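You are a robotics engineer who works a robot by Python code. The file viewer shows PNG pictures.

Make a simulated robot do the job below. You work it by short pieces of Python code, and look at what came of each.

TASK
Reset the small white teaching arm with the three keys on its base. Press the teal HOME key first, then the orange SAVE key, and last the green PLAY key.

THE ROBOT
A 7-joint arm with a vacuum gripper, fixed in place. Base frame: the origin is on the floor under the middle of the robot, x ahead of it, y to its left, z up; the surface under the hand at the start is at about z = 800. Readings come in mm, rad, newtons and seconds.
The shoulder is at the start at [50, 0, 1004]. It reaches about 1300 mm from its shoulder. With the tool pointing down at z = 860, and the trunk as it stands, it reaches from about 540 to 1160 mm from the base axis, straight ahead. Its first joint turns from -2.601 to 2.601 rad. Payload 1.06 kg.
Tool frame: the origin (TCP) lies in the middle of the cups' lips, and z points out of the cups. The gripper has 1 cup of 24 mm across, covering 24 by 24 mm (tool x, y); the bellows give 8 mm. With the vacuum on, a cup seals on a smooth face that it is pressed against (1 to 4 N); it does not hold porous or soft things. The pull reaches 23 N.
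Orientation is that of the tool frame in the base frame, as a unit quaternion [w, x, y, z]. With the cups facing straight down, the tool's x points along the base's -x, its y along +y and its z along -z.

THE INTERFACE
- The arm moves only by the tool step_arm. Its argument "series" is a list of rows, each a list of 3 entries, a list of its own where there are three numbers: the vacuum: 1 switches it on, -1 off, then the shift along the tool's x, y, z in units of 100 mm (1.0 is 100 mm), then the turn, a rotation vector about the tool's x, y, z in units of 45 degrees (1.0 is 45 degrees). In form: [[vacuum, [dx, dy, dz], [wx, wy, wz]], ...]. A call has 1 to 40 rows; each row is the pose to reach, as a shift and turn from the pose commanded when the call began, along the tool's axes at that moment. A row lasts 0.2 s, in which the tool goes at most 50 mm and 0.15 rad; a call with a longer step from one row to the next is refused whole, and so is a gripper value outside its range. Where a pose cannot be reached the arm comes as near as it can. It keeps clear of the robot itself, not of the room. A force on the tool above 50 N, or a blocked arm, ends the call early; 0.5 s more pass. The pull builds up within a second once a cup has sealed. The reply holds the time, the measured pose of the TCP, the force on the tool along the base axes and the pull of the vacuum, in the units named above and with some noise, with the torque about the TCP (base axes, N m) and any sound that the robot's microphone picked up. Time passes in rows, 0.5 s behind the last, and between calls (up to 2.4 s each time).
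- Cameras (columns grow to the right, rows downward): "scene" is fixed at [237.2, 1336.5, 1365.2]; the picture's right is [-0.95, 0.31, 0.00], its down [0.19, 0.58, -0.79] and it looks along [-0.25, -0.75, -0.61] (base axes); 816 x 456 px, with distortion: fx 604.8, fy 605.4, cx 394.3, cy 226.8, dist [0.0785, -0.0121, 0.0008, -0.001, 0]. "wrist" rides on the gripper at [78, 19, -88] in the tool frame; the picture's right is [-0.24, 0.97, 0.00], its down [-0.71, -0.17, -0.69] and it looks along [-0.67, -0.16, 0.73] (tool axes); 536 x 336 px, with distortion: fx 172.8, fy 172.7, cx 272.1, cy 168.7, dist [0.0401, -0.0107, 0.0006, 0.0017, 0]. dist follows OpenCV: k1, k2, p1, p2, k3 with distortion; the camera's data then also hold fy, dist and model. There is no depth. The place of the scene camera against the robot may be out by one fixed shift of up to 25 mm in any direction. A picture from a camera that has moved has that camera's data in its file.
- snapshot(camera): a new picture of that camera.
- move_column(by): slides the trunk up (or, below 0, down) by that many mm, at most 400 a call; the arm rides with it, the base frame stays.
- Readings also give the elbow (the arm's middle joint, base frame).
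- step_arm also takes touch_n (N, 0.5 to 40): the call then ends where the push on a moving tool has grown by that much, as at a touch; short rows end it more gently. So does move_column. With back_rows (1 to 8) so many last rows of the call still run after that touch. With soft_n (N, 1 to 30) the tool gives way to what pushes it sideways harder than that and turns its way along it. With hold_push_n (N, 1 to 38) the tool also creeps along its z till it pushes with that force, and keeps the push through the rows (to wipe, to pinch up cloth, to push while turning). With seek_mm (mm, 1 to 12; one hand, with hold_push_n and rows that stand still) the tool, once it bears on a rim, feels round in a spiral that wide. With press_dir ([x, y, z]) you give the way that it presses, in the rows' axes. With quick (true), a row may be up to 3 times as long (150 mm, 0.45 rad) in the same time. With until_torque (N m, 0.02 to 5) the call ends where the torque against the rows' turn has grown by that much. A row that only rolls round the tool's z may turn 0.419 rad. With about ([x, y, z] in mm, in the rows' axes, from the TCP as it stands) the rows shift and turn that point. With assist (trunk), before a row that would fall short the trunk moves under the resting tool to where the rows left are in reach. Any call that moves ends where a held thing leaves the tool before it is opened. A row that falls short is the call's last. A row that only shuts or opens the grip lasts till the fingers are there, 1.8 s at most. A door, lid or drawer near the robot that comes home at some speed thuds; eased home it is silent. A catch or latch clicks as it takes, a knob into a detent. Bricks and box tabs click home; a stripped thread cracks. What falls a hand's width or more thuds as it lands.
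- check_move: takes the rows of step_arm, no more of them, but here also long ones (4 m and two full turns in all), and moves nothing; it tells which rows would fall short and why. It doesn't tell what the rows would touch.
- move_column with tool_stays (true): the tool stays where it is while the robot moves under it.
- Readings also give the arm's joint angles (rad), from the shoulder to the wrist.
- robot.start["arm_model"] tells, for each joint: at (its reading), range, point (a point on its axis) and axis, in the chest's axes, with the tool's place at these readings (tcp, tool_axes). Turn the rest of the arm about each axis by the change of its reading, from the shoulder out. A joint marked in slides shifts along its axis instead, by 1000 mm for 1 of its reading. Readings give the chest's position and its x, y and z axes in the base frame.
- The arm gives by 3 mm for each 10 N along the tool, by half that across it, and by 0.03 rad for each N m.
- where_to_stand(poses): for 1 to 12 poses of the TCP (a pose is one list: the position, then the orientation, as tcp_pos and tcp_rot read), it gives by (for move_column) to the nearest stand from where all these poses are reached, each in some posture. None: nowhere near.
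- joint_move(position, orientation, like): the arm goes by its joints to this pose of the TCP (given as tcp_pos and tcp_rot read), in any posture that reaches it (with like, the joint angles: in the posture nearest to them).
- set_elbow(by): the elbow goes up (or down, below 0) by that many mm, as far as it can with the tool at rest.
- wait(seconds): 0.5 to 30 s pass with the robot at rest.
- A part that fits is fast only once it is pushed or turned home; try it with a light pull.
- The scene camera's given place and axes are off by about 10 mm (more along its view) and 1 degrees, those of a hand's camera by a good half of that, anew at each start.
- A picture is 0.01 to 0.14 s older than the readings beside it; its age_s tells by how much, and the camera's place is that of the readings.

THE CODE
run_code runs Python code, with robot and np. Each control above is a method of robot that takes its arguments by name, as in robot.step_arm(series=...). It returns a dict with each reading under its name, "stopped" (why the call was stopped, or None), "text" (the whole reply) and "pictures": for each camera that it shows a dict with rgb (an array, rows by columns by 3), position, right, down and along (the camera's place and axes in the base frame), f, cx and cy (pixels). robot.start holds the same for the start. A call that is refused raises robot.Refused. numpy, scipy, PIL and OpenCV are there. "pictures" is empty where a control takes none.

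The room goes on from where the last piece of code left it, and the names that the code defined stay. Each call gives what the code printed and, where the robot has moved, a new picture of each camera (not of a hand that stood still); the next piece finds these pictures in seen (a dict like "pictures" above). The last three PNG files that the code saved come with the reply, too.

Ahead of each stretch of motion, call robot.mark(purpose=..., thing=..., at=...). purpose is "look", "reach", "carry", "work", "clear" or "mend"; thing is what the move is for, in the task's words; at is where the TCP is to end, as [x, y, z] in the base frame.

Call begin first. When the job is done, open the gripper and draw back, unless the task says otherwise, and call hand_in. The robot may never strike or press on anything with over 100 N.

Request:
begin()

```text
The code runs in /workdir/runs/start0.
clock: 0.0
tcp_pos: [-176.5, 653.8, 1072.7]
tcp_rot: [0.0, 0.0, 1.0, 0.0]
wrist_force: [-0.2, 0.4, -0.1]
ft_torque: [0.03, 0.02, -0.03]
pull: 0.0
joint angles: [-1.904, 1.93, 0.133, 0.126, 0.0, -1.93, 1.904]
elbow: [-146.0, 564.9, 1230.1]
trunk travel left (down, up): [-499.0, 211.0]
chest position: [-1.0, 0.0, 1003.4]
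chest axes: [[1.0, -0.0004, 0.0], [0.0004, 1.0, -0.0002], [0.0, 0.0002, 1.0]]
at 0 s; pictures: scene, wrist
```

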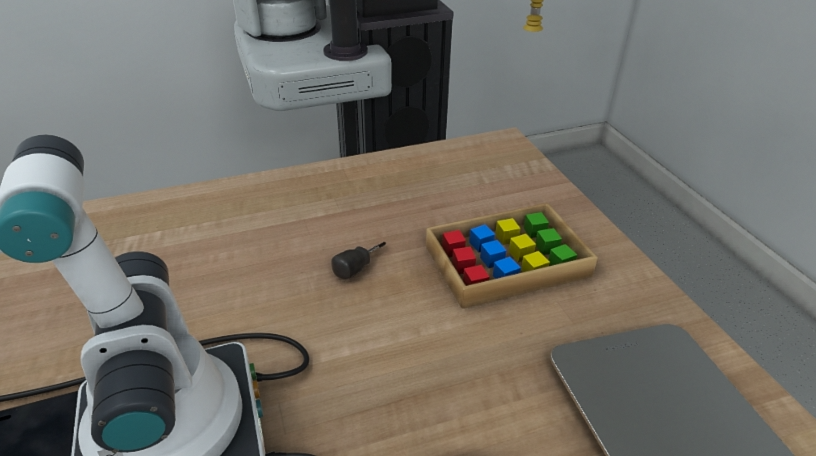

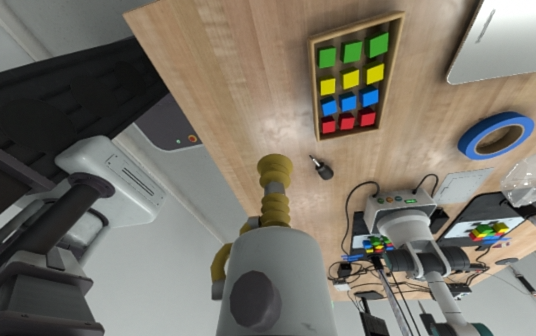

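```python
from PIL import Image
import cv2
s=robot.start
for k,v in s.items():
    if k!='pictures': print(k, v)
for c,p in s['pictures'].items():
    print(c,{k:v for k,v in p.items() if k!='rgb'})
def crop(p,box,sc,name):
    im=Image.fromarray(p['rgb']).crop(box); im=im.resize((im.width*sc,im.height*sc),Image.BICUBIC); im.save(name)
crop(s['pictures']['scene'],(190,320,330,456),7,'a.png')
crop(s['pictures']['wrist'],(340,160,480,280),7,'b.png')
crop(s['pictures']['wrist'],(0,0,536,336),3,'c.png')
```

```text
stopped None
text clock: 0.0
tcp_pos: [-176.5, 653.8, 1072.7]
tcp_rot: [0.0, 0.0, 1.0, 0.0]
wrist_force: [-0.2, 0.4, -0.1]
ft_torque: [0.03, 0.02, -0.03]
pull: 0.0
joint angles: [-1.904, 1.93, 0.133, 0.126, 0.0, -1.93, 1.904]
elbow: [-146.0, 564.9, 1230.1]
trunk travel left (down, up): [-499.0, 211.0]
chest position: [-1.0, 0.0, 1003.4]
chest axes: [[1.0, -0.0004, 0.0], [0.0004, 1.0, -0.0002], [0.0, 0.0002, 1.0]]
clock 0.0
tcp_pos [-176.5, 653.8, 1072.7]
tcp_rot [0.0, 0.0, 1.0, 0.0]
wrist_force [-0.2, 0.4, -0.1]
ft_torque [0.03, 0.02, -0.03]
pull 0.0
joint angles [-1.904, 1.93, 0.133, 0.126, 0.0, -1.93, 1.904]
elbow [-146.0, 564.9, 1230.1]
trunk travel left (down, up) [-499.0, 211.0]
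chest position [-1.0, 0.0, 1003.4]
chest axes [[1.0, -0.0004, 0.0], [0.0004, 1.0, -0.0002], [0.0, 0.0002, 1.0]]
arm_model {'at': [-1.9045, 1.93103, 0.13299, 0.12619, 0.0, -1.93121, 1.90485], 'range': [[-2.56563, 2.56563], [0.66323, 2.40855], [0.0, 0.31416], [0.0, 0.31416], [-2.86234, 2.86234], [-2.00713, 2.00713], [-3.00197, 3.00197]], 'point': [[50.0, -0.2, -129.9], [50.0, -0.2, 0.1], [-101.1, 435.6, 173.9], [-145.9, 564.9, 225.5], [-145.9, 564.9, 225.5], [-176.6, 653.3, 260.8], [-176.6, 653.3, 195.8]], 'axis': [[0.0, 0.0002, -1.0], [0.9448, 0.3276, 0.0], [-0.3066, 0.8841, 0.3527], [-0.3066, 0.8841, 0.3527], [-0.3066, 0.8841, 0.3527], [0.9448, 0.3276, 0.0001], [0.0, 0.0002, -1.0]], 'slides': [False, False, True, True, False, False, False], 'tcp': [-176.6, 653.4, 67.8], 'tool_axes': [[-1.0, 0.0004, 0.0], [0.0004, 1.0, 0.0002], [0.0, 0.0002, -1.0]]}
scene {'position': array([ 237.2, 1336.5, 1365.2]), 'right': array([-0.9501,  0.312 ,  0.    ]), 'down': array([ 0.1901,  0.5787, -0.7931]), 'along': array([-0.2475, -0.7535, -0.6091]), 'f': 604.8, 'cx': 394.3, 'cy': 226.8, 'fy': 605.4, 'dist': array([ 0.0785, -0.0121,  0.0008, -0.001 ,  0.    ]), 'model': 'radial', 'age_s': 0.037}
wrist {'position': array([-252.8,  672. , 1160.9]), 'right': array([ 2.358e-01,  9.718e-01, -3.000e-04]), 'down': array([ 0.7086, -0.1718,  0.6844]), 'along': array([ 0.665 , -0.1616, -0.7291]), 'f': 172.8, 'cx': 272.1, 'cy': 168.7, 'fy': 172.7, 'dist': array([ 0.0401, -0.0107,  0.0006,  0.0017,  0.    ]), 'model': 'radial', 'age_s': 0.044}
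at 0 s; pictures: a.png, b.png, c.png
```

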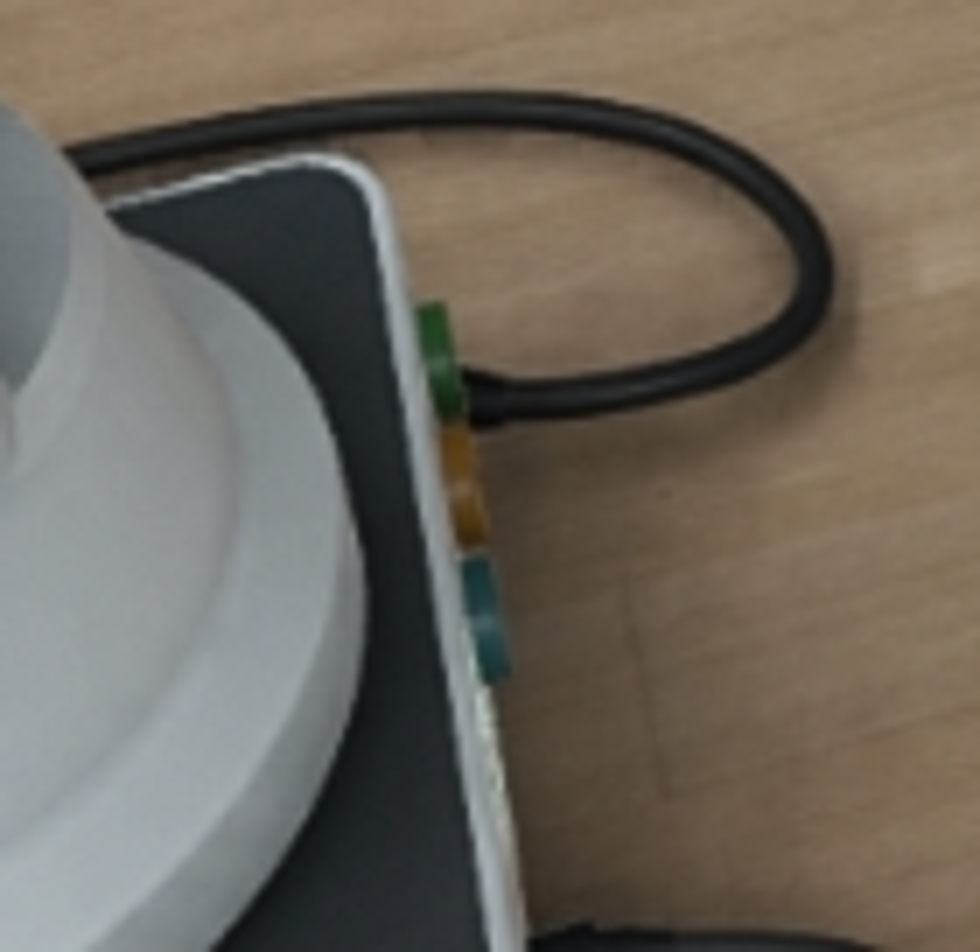

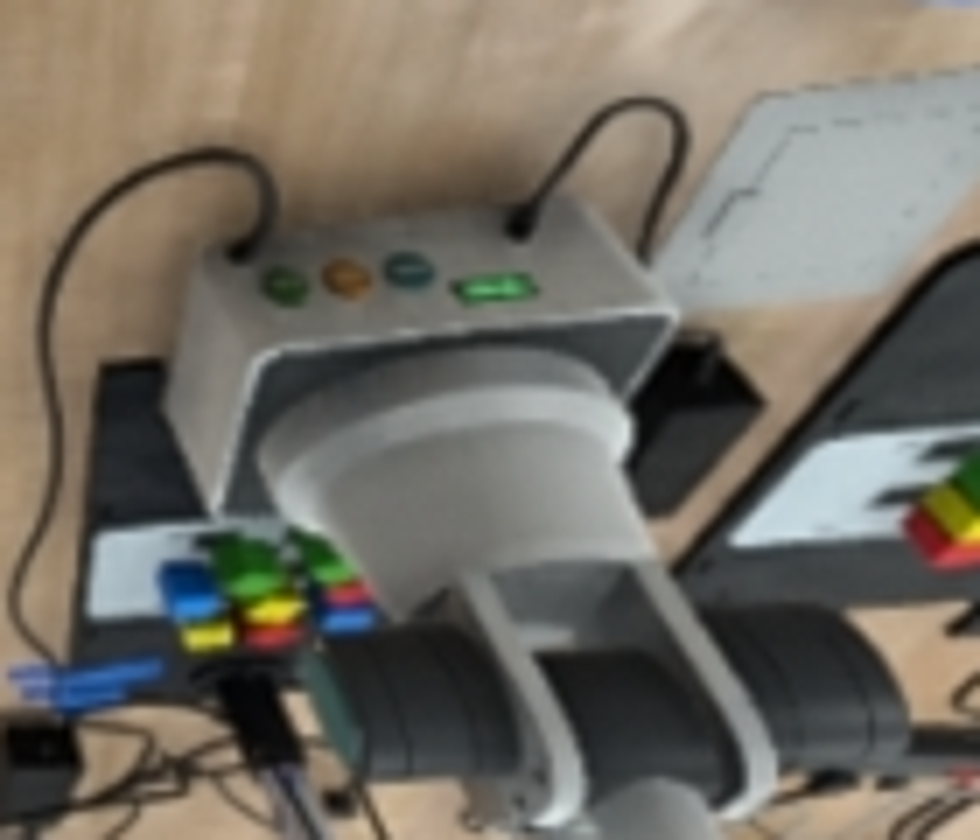

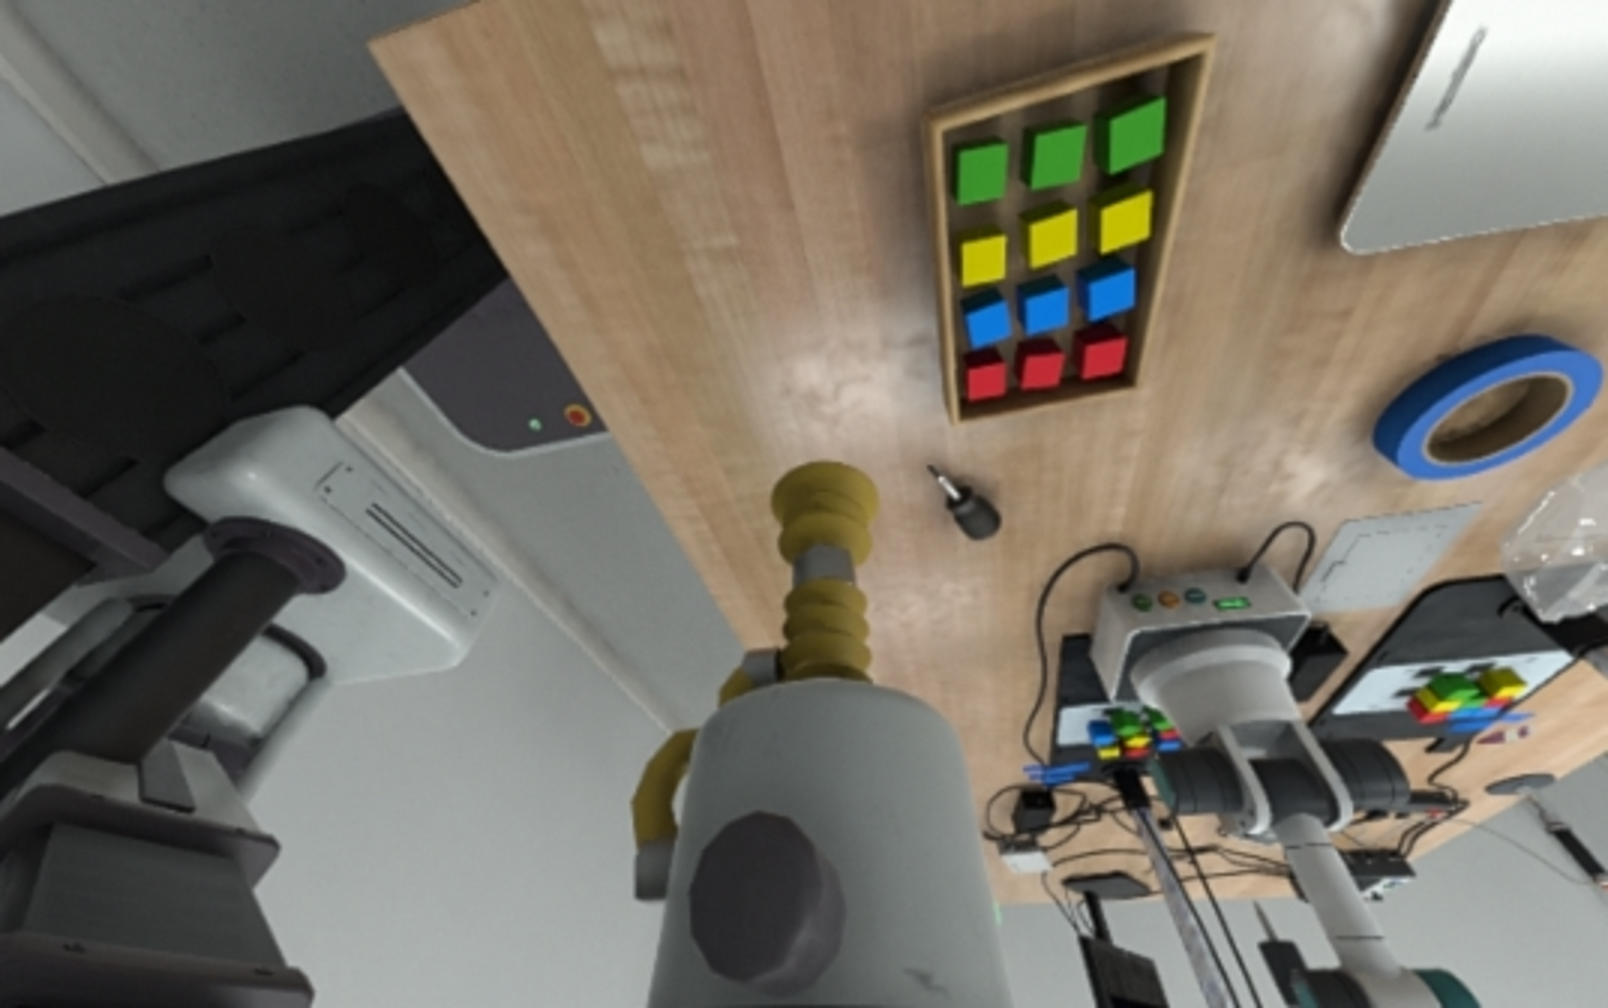

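```python
from scipy.spatial.transform import Rotation as Rot
def K(p): return np.array([[p['f'],0,p['cx']],[0,p['fy'],p['cy']],[0,0,1.]])
def Rm(p): return np.stack([p['right'],p['down'],p['along']],1)
def ray(p,uv):
    n=cv2.undistortPoints(np.array([[uv]],float),K(p),np.array(p['dist']))[0,0]
    d=Rm(p)@np.array([n[0],n[1],1]); return np.array(p['position'],float), d/np.linalg.norm(d)
def proj(p,X):
    X=np.atleast_2d(np.array(X,float)); c=(X-p['position'])@Rm(p)
    return cv2.projectPoints(c,np.zeros(3),np.zeros(3),K(p),np.array(p['dist']))[0][:,0]
def tri(*obs):
    A=np.zeros((3,3));b=np.zeros(3);rs=[ray(p,uv) for p,uv in obs]
    for o,d in rs:
        M=np.eye(3)-np.outer(d,d);A+=M;b+=M@o
    X=np.linalg.solve(A,b)
    return X,[round(float(np.linalg.norm(np.cross(X-o,d))),1) for o,d in rs]
def onz(p,uv,z):
    o,d=ray(p,uv); return o+d*(z-o[2])/d[2]
np.set_printoptions(precision=1,suppress=True)
S0=s['pictures']['scene'];W0=s['pictures']['wrist']
def un(box,sc,x,y): return (box[0]+(x+.5)/sc-.5, box[1]+(y+.5)/sc-.5)
A=lambda x,y:un((190,320),7,x,y); B=lambda x,y:un((340,160),7,x,y); C=lambda x,y:un((0,0),3,x,y)
for n,a,b in [('green',A(452,360),B(284,284)),('orange',A(476,483),B(346,276)),('teal',A(499,618),B(409,269)),
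  ('corner top',A(350,160),B(268,352)),('plug',A(470,398),B(243,250)),
  ('sd tip',(385,243),C(930,466)),('sd handle',(347,264),C(977,517)),
  ('tray1',(427,229),C(955,421)),('tray2',(463,291),C(1137,386)),('tray3',(597,258),C(1213,36)),('tray4',(548,205),C(928,120)),
  ('table corner',(517,128),C(369,42))]:
    print(n,tri((S0,a),(W0,b)), onz(S0,a,800), onz(W0,b,800))
crop(S0,(0,0,816,456),2,'a.png')
```

```text
green (array([245.8, 885.2, 840.2]), [2.6, 2.6]) [248.1 847.7 800. ] [304.1 912.5 800. ]
orange (array([245.4, 909.2, 840.1]), [2.5, 2.5]) [247.8 873.9 800. ] [303.7 939.5 800. ]
teal (array([245.7, 933.5, 839.9]), [2.1, 2.1]) [247.8 900.7 800. ] [304.3 966.5 800. ]
corner top (array([254. , 867.8, 868.1]), [4.2, 4.2]) [259.1 798.2 800. ] [364.  914.4 800. ]
plug (array([244.6, 876.7, 820.9]), [2.3, 2.3]) [246.4 856.5 800. ] [271.8 890.  800. ]
sd tip (array([ 38.4, 697.4, 819.5]), [3.4, 3.4]) [ 32.9 670.4 800. ] [ 51.3 700.8 800. ]
sd handle (array([102.8, 732.3, 825.8]), [3.8, 3.8]) [ 98.3 698.6 800. ] [125.5 739.  800. ]
tray1 (array([-18.9, 716. , 844.1]), [4.6, 4.6]) [-38.2 658.1 800. ] [  8.5 725.  800. ]
tray2 (array([-17.9, 840.1, 839.9]), [1.7, 1.7]) [-36.1 800.8 800. ] [  9.6 861.9 800. ]
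tray3 (array([-203.4,  839.9,  846. ]), [2.1, 2.1]) [-244.6  796.8  800. ] [-194.3  862.8  800. ]
tray4 (array([-203.9,  715.1,  846.8]), [0.9, 0.9]) [-244.4  659.7  800. ] [-195.7  721.   800. ]
table corner (array([-289. ,  462.6,  828.8]), [2.1, 2.1]) [-316.4  413.1  800. ] [-293.7  446.2  800. ]
at 0 s; pictures: a.png
```

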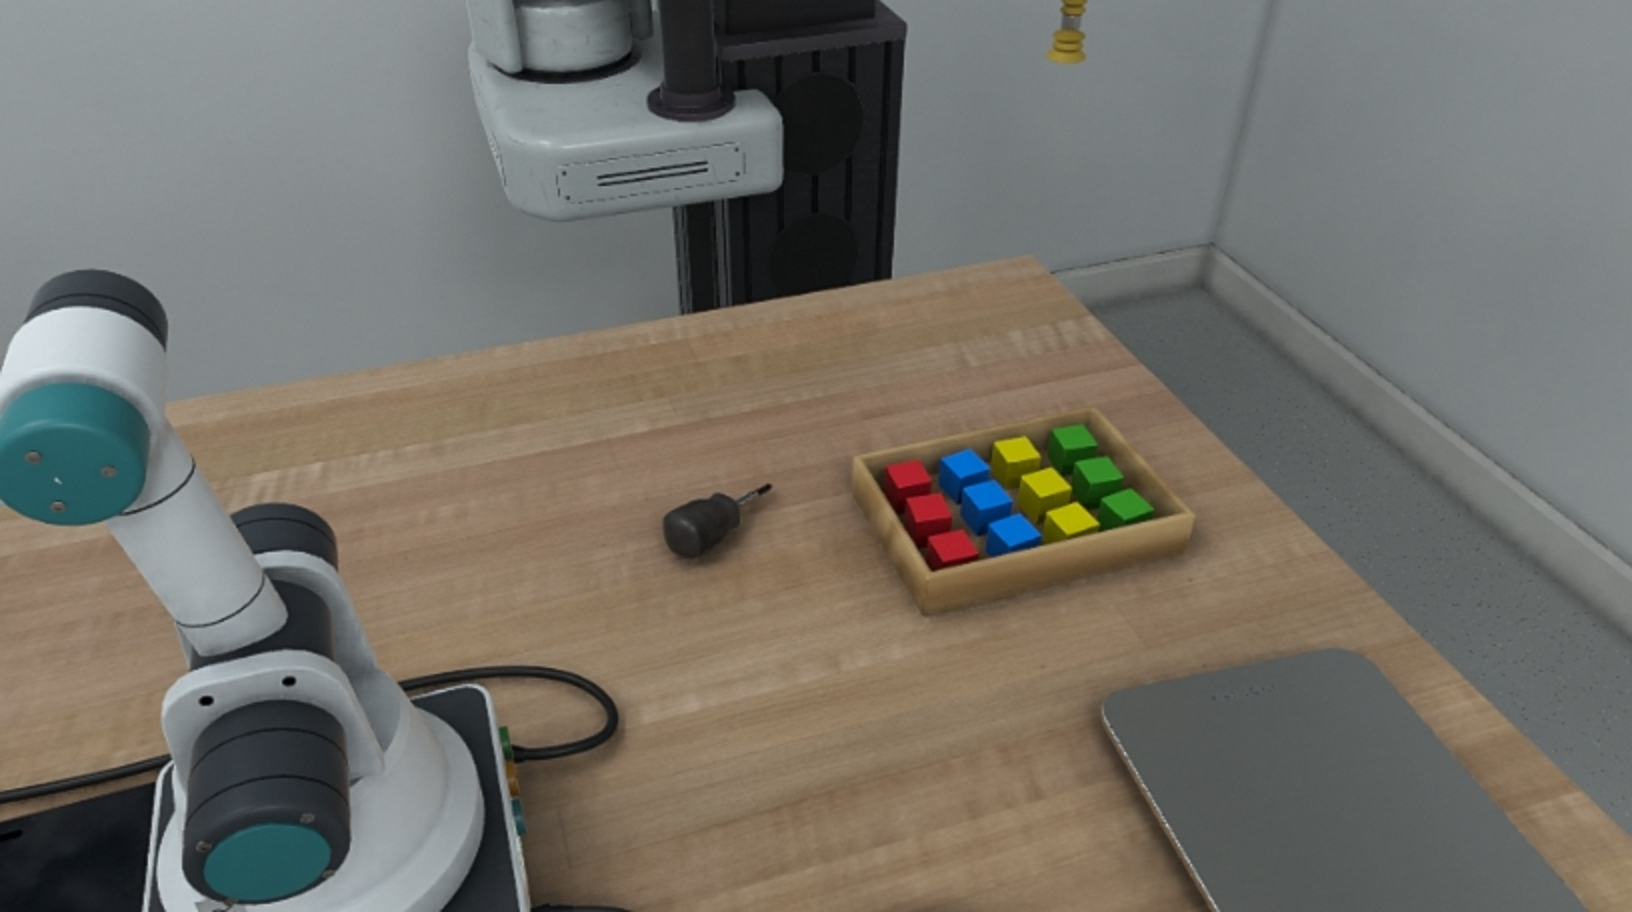

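```python
def avg(cam,n=6):
    ps=[robot.snapshot(camera=cam) for _ in range(n)]
    p=dict(ps[-1]['pictures'][cam]); p['rgb']=np.mean([q['pictures'][cam]['rgb'] for q in ps],0).round().astype(np.uint8)
    p['tcp']=np.mean([q['tcp_pos'] for q in ps],0) if 'tcp_pos' in ps[-1] else None
    p['rot']=ps[-1].get('tcp_rot')
    return p
S0a=avg('scene');W0a=avg('wrist')
print(S0a['tcp'],S0a['rot'],W0a['position'])
def q2R(q): return Rot.from_quat([q[1],q[2],q[3],q[0]])
def R2q(R): q=R.as_quat(); return [q[3],q[0],q[1],q[2]]
def circ(c,R,r,n=60,z=0):
    t=np.linspace(0,2*np.pi,n); return np.array(c)+R.apply(np.stack([r*np.cos(t),r*np.sin(t),z+0*t],1))
def over(p,box,sc,name,curves=()):
    im=np.array(Image.fromarray(p['rgb']).crop(box).resize(((box[2]-box[0])*sc,(box[3]-box[1])*sc),Image.BICUBIC))
    for X in curves:
        for u in proj(p,X):
            cv2.circle(im,(int(round((u[0]-box[0]+.5)*sc-.5)),int(round((u[1]-box[1]+.5)*sc-.5))),1,(255,0,255),-1)
    Image.fromarray(im).save(name)
P0=np.array(s['tcp_pos']);R0=q2R(s['tcp_rot'])
print(proj(S0,P0),proj(W0,P0))
over(S0a,(490,0,580,70),10,'a.png',[circ(P0,R0,12)])
over(W0a,(230,140,320,240),9,'b.png',[circ(P0,R0,12)])
for n,uv in [('tape',(496,136)),('tape near',(458,146)),('laptop',(449,82)),('paper',(449,173)),('cable2',(432,174)),('cable1',(370,182))]:
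    print(n,onz(W0,uv,810))
def toolR(tilt,camel):
    # tool z toward +X tilted down; camera direction at elevation camel from -Y toward up
    t=np.radians(tilt); z=np.array([np.cos(t),0,-np.sin(t)]); up=np.array([np.sin(t),0,np.cos(t)])
    e=np.radians(camel); c=np.cos(e)*np.array([0,-1,0])+np.sin(e)*up
    x=Rot.from_rotvec(-z*np.arctan2(19,78)).apply(c)
    return Rot.from_matrix(np.stack([x,np.cross(z,x),z],1))
def rows_from(Pc,Rc,poses,v=-1):
    return [[v,(Rc.inv().apply(P-Pc)/100).tolist(),((Rc.inv()*R).as_rotvec()/(np.pi/4)).tolist()] for P,R in poses]
R1=toolR(25,65);P1=np.array([165,930,875.])
print(np.degrees((R0.inv()*R1).magnitude()))
def ease(n):
    t=np.arange(1,n+1)/n
    v=np.minimum(np.minimum((np.arange(n)+.7)/3,(n-np.arange(n)-.3)/3),1); return np.cumsum(v)/v.sum()
rv=(R0.inv()*R1).as_rotvec()
path=[(P0+(P1-P0)*a,R0*Rot.from_rotvec(rv*a)) for a in ease(23)]
for P,R in path: print(P,P-193*R.apply([0,0,1]),P+R.apply([78,19,-88]))
print(robot.check_move(series=rows_from(P0,R0,path)))
```

```text
None None [-252.8  672.  1160.9]
[[532.6  40.9]] [[272.6 164.1]]
tape [  87.3 1114.3  810. ]
tape near [  99.2 1045.4  810. ]
laptop [-69.8 963.  810. ]
paper [ 197.4 1063.8  810. ]
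cable2 [ 191.3 1021.5  810. ]
cable1 [187.7 862.6 810. ]
170.46576720998107
[-172.6  657.  1070.4] [-173.   660.5 1263.4] [-251.3  675.3 1158. ]
[-163.1  664.6 1064.9] [-164.9  676.6 1257.6] [-243.4  681.3 1151.3]
[-148.   676.8 1056.2] [-153.2  702.  1247.5] [-230.6  690.5 1141. ]
[-131.3  690.4 1046.5] [-141.9  729.4 1235.2] [-216.   700.3 1129.7]
[-114.6  703.9 1036.8] [-132.2  755.9 1221.9] [-200.9  709.8 1118.7]
[ -97.8  717.4 1027.2] [-124.   781.  1207.5] [-185.2  719.1 1108.1]
[ -81.1  731.  1017.5] [-117.1  804.7 1192.2] [-169.   728.1 1097.7]
[ -64.3  744.5 1007.8] [-111.3  826.5 1176. ] [-152.3  737.1 1087.8]
[-47.6 758.1 998.1] [-106.3  846.5 1159.3] [-135.   746.2 1078.2]
[-30.9 771.6 988.4] [-101.9  864.4 1142. ] [-117.1  755.3 1068.9]
[-14.1 785.1 978.7] [ -97.9  880.1 1124.3] [ -98.8  764.7 1060. ]
[  2.6 798.7 969. ] [ -93.9  893.7 1106.5] [ -79.9  774.3 1051.4]
[ 19.4 812.2 959.3] [ -89.8  905.  1088.6] [ -60.6  784.4 1043.1]
[ 36.1 825.7 949.6] [ -85.2  914.2 1070.9] [ -40.9  794.9 1035.1]
[ 52.8 839.3 939.9] [ -79.8  921.3 1053.6] [ -20.9  806.  1027.3]
[ 69.6 852.8 930.2] [ -73.5  926.5 1036.7] [  -0.6  817.6 1019.8]
[ 86.3 866.4 920.5] [ -66.   930.  1020.5] [  19.8  829.8 1012.4]
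[103.1 879.9 910.9] [ -57.2  931.9 1005.1] [  40.4  842.7 1005.1]
[119.8 893.4 901.2] [-46.7 932.5 990.5] [ 61.  856.2 997.8]
[136.5 907.  891.5] [-34.6 932.1 977. ] [ 81.5 870.5 990.6]
[151.6 919.2 882.8] [-22.2 931.2 965.8] [ 99.8 883.8 984. ]
[161.1 926.8 877.3] [-13.6 930.4 959.2] [111.3 892.5 979.9]
[165. 930. 875.] [ -9.9 930.  956.6] [116.  896.1 978.1]
{'stopped': None, 'text': 'would fall short: row 4, 5, 6, 7, 8, 9, 10, 11, 12, 13, 14, 15, 16, 17, 18, 19, 20, 21, 22, 23 (row 4: joint 6 at its end (1 is at the shoulder); short by 24.0 mm and 0.157 rad; another posture of the arm reaches the last pose; with assist the robot looks for a place from which the rows are in reach)', 'would fall short': 'row 4, 5, 6, 7, 8, 9, 10, 11, 12, 13, 14, 15, 16, 17, 18, 19, 20, 21, 22, 23 (row 4: joint 6 at its end (1 is at the shoulder); short by 24.0 mm and 0.157 rad; another posture of the arm reaches the last pose; with assist the robot looks for a place from which the rows are in reach)', 'pictures': {}}
at 0 s; pictures: scene, wrist, a.png, b.png
```

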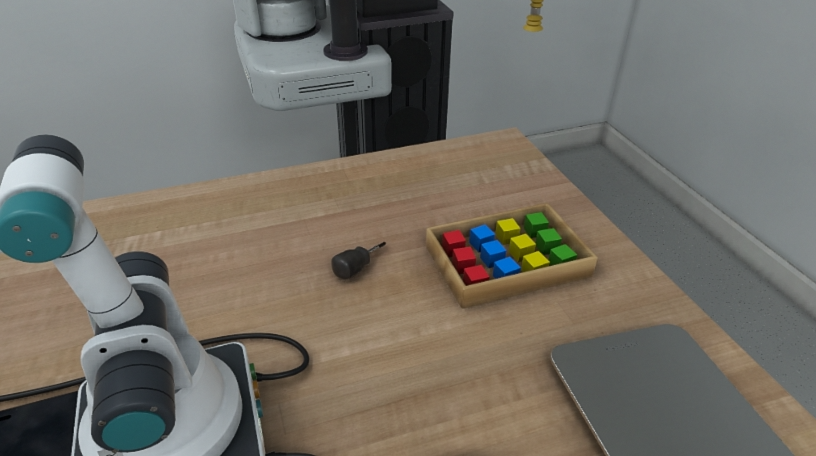

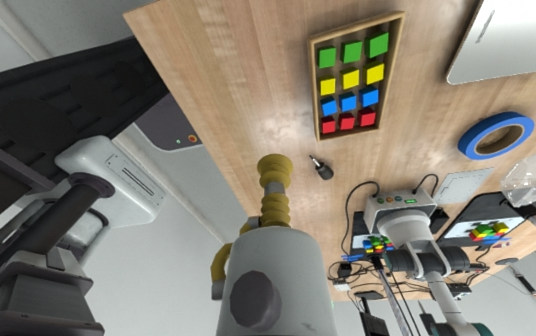

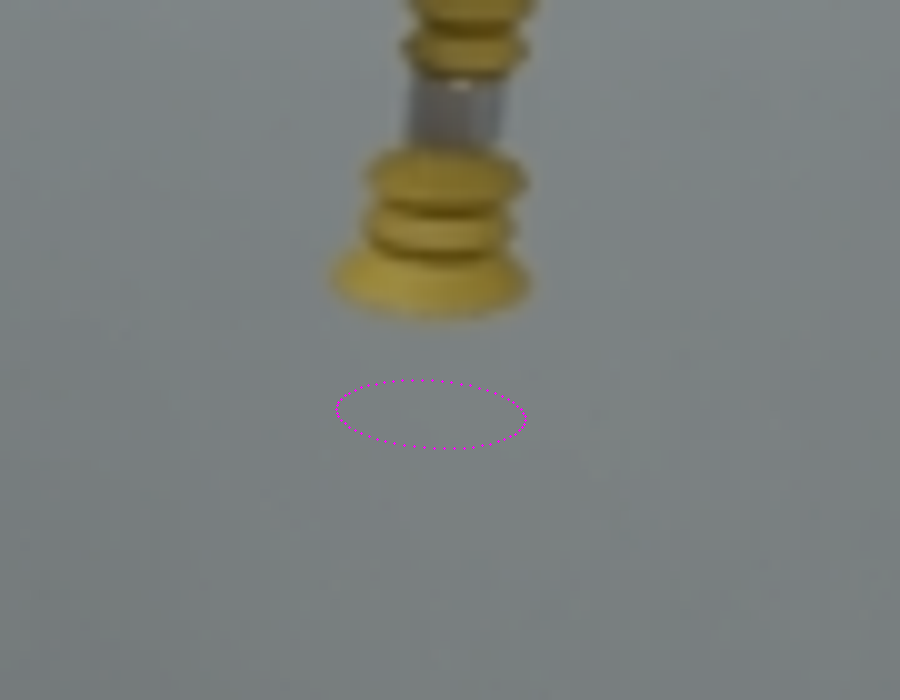

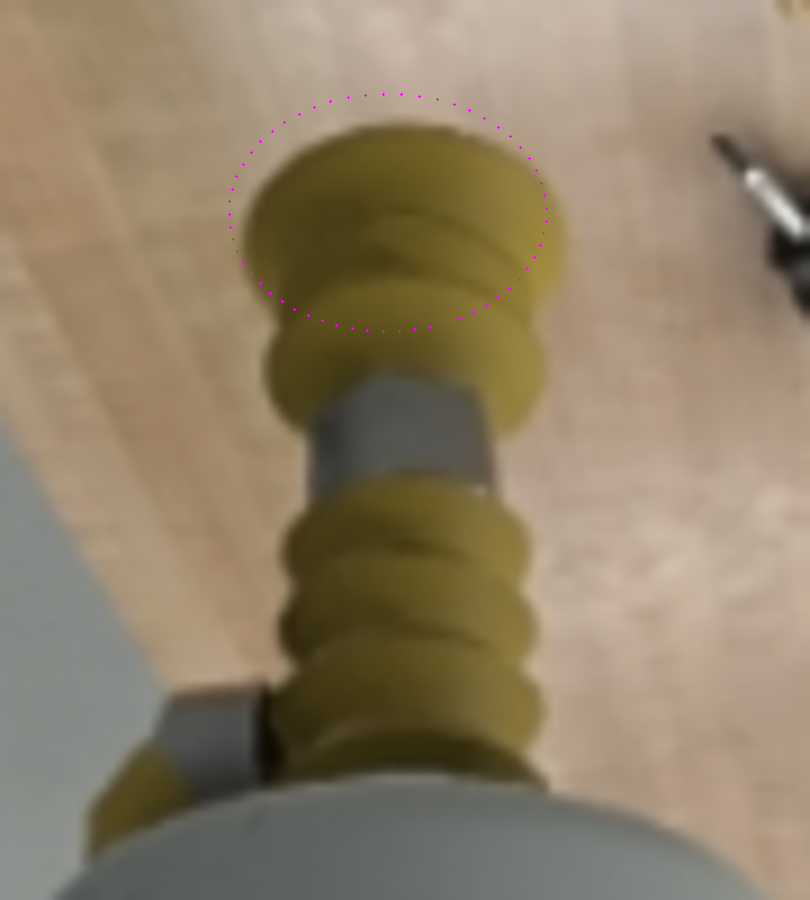

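```python
e0=-90-np.degrees(np.arctan2(19,78))
print(np.degrees((toolR(90,e0).inv()*R0).magnitude()))
P1=np.array([170,930,860.]);TILT=22;EL=60
path=[(P0+(P1-P0)*a,toolR(90+(TILT-90)*a,e0+(EL-e0)*a)) for a in ease(24)]
prev=R0
for P,R in path:
    print(P,P-193*R.apply([0,0,1]),P+R.apply([78,19,-88]),round((prev.inv()*R).magnitude(),3),round((R0.inv()*R).magnitude(),3));prev=R
rows=rows_from(P0,R0,path)
print(robot.check_move(series=rows))
```

```text
7.002779735148595e-15
[-172.7  656.8 1070.4] [-175.2  656.8 1263.4] [-252.4  673.4 1157.4] 0.034 0.034
[-163.5  664.1 1064.7] [-172.1  664.1 1257.6] [-247.   674.7 1149.1] 0.082 0.116
[-149.   675.7 1055.8] [-167.1  675.7 1247.9] [-237.2  676.7 1135.9] 0.13 0.246
[-132.8  688.6 1045.9] [-161.6  688.6 1236.7] [-224.7  678.9 1121. ] 0.145 0.39
[-116.6  701.6 1035.9] [-155.9  701.6 1224.9] [-210.6  681.3 1106.2] 0.145 0.534
[-100.4  714.5 1026. ] [-150.1  714.5 1212.5] [-194.9  684.  1091.9] 0.145 0.678
[ -84.2  727.4 1016. ] [-144.2  727.4 1199.5] [-177.7  687.3 1078.1] 0.145 0.821
[ -68.   740.3 1006.1] [-138.1  740.3 1185.9] [-159.3  691.3 1065. ] 0.145 0.964
[-51.8 753.2 996.2] [-131.8  753.2 1171.8] [-139.8  696.2 1052.8] 0.145 1.106
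[-35.6 766.1 986.2] [-125.2  766.1 1157.2] [-119.4  702.1 1041.7] 0.145 1.247
[-19.4 779.  976.3] [-118.3  779.  1142. ] [ -98.5  709.1 1031.6] 0.145 1.387
[ -3.2 791.9 966.4] [-111.2  791.9 1126.4] [ -77.2  717.4 1022.6] 0.145 1.527
[ 12.9 804.8 956.4] [-103.7  804.8 1110.2] [ -55.9  727.  1014.6] 0.145 1.665
[ 29.1 817.7 946.5] [ -95.8  817.7 1093.5] [ -34.8  738.  1007.6] 0.145 1.801
[ 45.3 830.6 936.5] [ -87.6  830.6 1076.5] [ -14.2  750.4 1001.4] 0.145 1.937
[ 61.5 843.5 926.6] [ -79.   843.5 1058.9] [  5.8 764.2 995.8] 0.145 2.07
[ 77.7 856.4 916.7] [ -69.9  856.4 1041. ] [ 25.  779.4 990.7] 0.145 2.202
[ 93.9 869.3 906.7] [ -60.4  869.3 1022.7] [ 43.2 796.  985.7] 0.145 2.332
[110.1 882.2 896.8] [ -50.4  882.2 1004. ] [ 60.4 813.9 980.7] 0.145 2.459
[126.3 895.2 886.8] [-39.9 895.2 985. ] [ 76.4 833.1 975.4] 0.145 2.584
[142.5 908.1 876.9] [-28.9 908.1 965.7] [ 91.4 853.3 969.5] 0.145 2.706
[157.  919.7 868. ] [-18.5 919.7 948.1] [103.9 872.4 963.5] 0.13 2.813
[166.2 927.  862.3] [-11.8 927.  936.9] [111.4 884.7 959.3] 0.082 2.879
[170. 930. 860.] [ -8.9 930.  932.3] [114.5 889.9 957.4] 0.034 2.906
{'stopped': None, 'text': 'every row is in reach', 'every row is in reach': '', 'pictures': {}}
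at 0 s; pictures: scene, wrist
```

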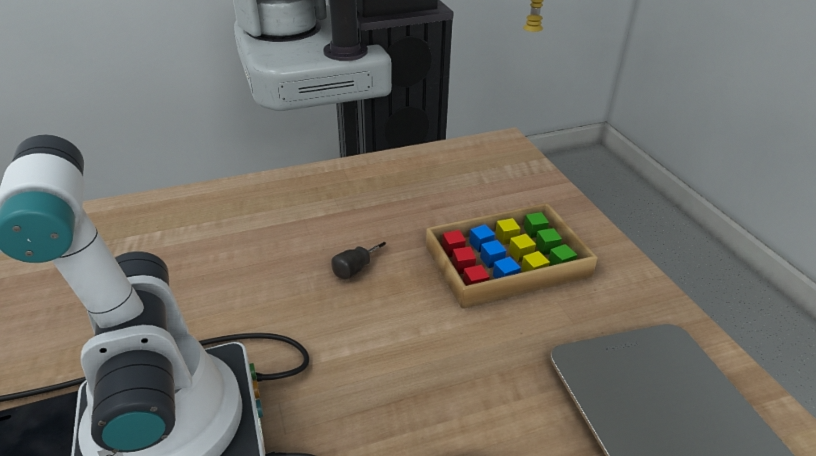

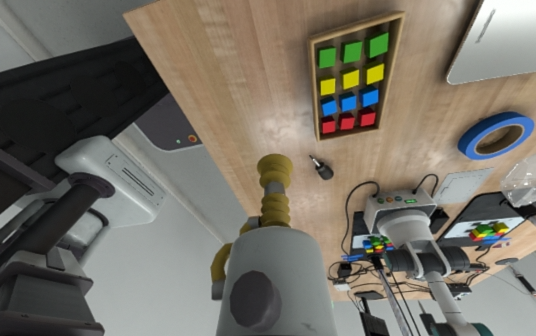

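```python
robot.mark(purpose="reach",thing="teal HOME key",at=P1.tolist())
r=robot.step_arm(series=rows)
print(r['text'])
Pc,Rc=path[-1]
r1=r
S1=avg('scene');W1=avg('wrist')
P1m=np.array(r['tcp_pos']);R1m=q2R(r['tcp_rot'])
over(S1,(200,290,420,456),5,'a.png',[circ(P1m,R1m,12)])
over(W1,(180,30,380,200),6,'b.png',[circ(P1m,R1m,12)])
```

```text
clock: 5.3
tcp_pos: [170.2, 930.6, 860.2]
tcp_rot: [-0.081, 0.82, -0.115, 0.554]
wrist_force: [-0.2, 0.8, 0.3]
ft_torque: [0.02, -0.03, 0.02]
pull: 0.1
joint angles: [-1.634, 1.494, 0.23, 0.223, -1.185, -1.597, -1.192]
elbow: [-2.4, 830.9, 939.7]
joints allow a turn about the tool's z of: [4.189, -1.745]
trunk travel left (down, up): [-499.0, 211.0]
chest position: [-1.0, 0.0, 1003.4]
chest axes: [[1.0, 0.0, 0.0], [0.0, 1.0, -0.0002], [0.0, 0.0002, 1.0]]
at 5 s; pictures: scene, wrist, a.png, b.png
```

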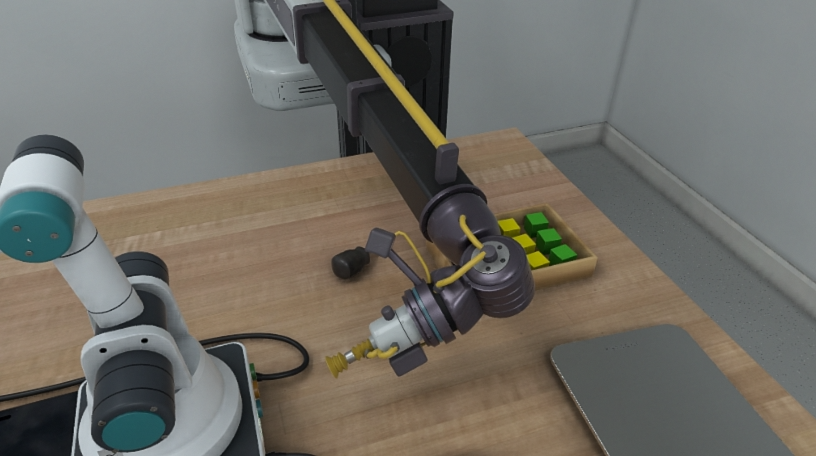

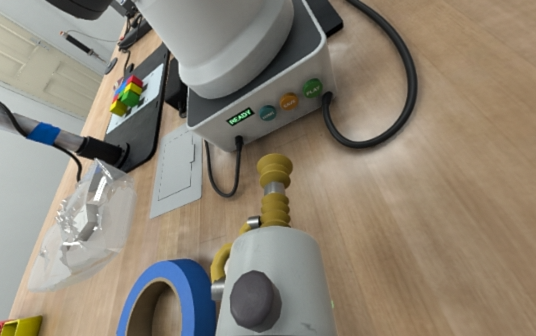

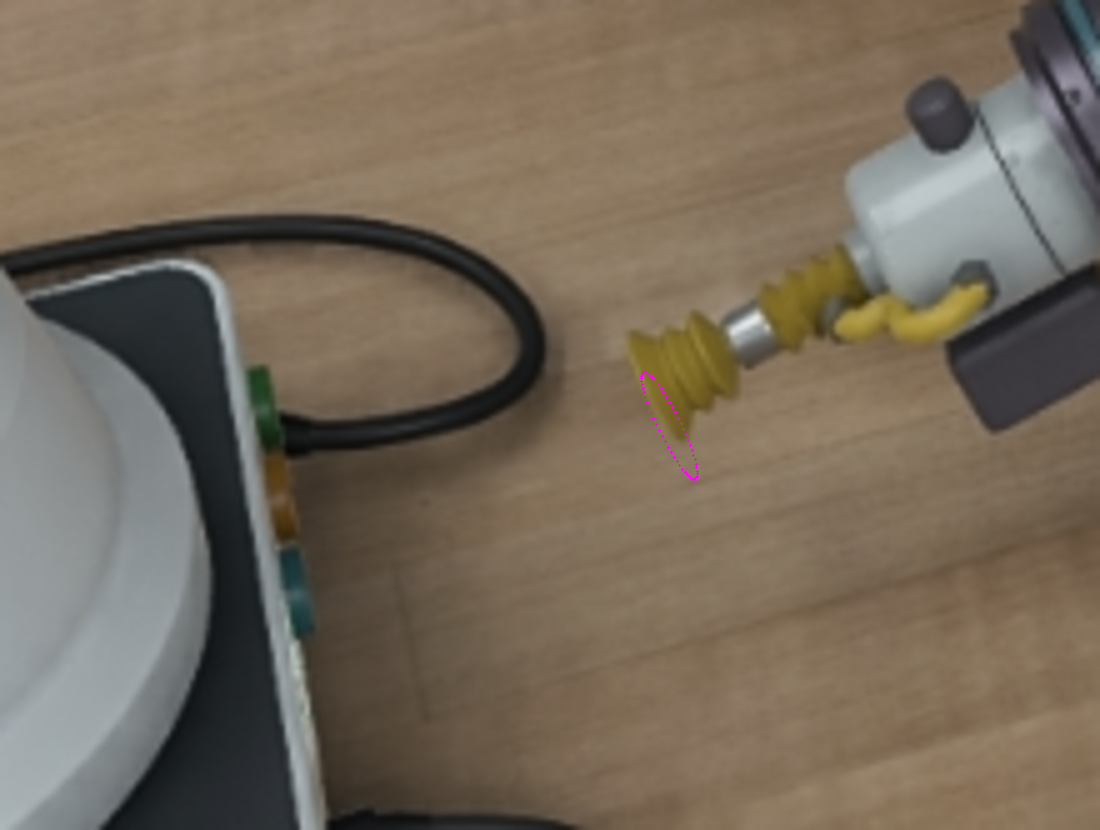

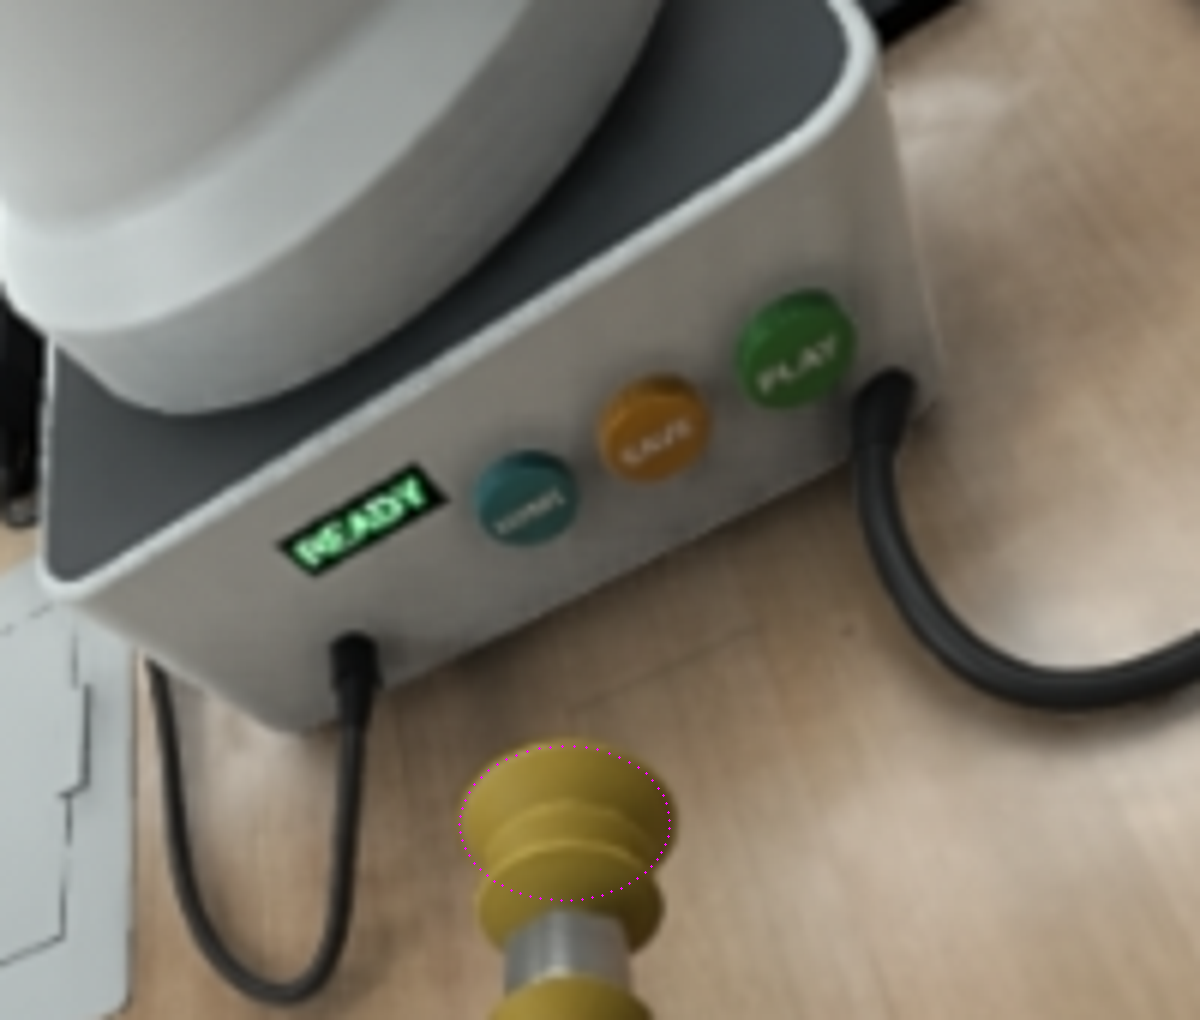

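```python
np.set_printoptions(precision=2,suppress=True)
print(R0.inv().apply(W0['position']-P0), R1m.inv().apply(W1['position']-P1m), Rc.inv().apply(W1['position']-Pc))
print(R0.inv().as_matrix()@Rm(W0)*100, R1m.inv().as_matrix()@Rm(W1)*100, np.degrees((Rc.inv()*R1m).as_rotvec()))
print(robot.snapshot(camera='wrist')['text'])
over(W1,(250,70,340,130),14,'a.png')
over(S1,(235,350,365,430),10,'b.png')
over(W0a,(360,180,440,220),16,'c.png')
```

```text
[ 76.3  18.2 -88.2] [ 78.85  17.76 -87.24] [ 78.91  17.44 -87.08]
[[-23.58 -70.86 -66.5 ]
 [ 97.18 -17.18 -16.16]
 [  0.03 -68.44  72.91]] [[-23.56 -70.83 -66.55]
 [ 97.18 -17.38 -15.9 ]
 [ -0.3  -68.42  72.93]] [ 0.34  0.04 -0.13]
taken
at 5 s; pictures: a.png, b.png, c.png
```

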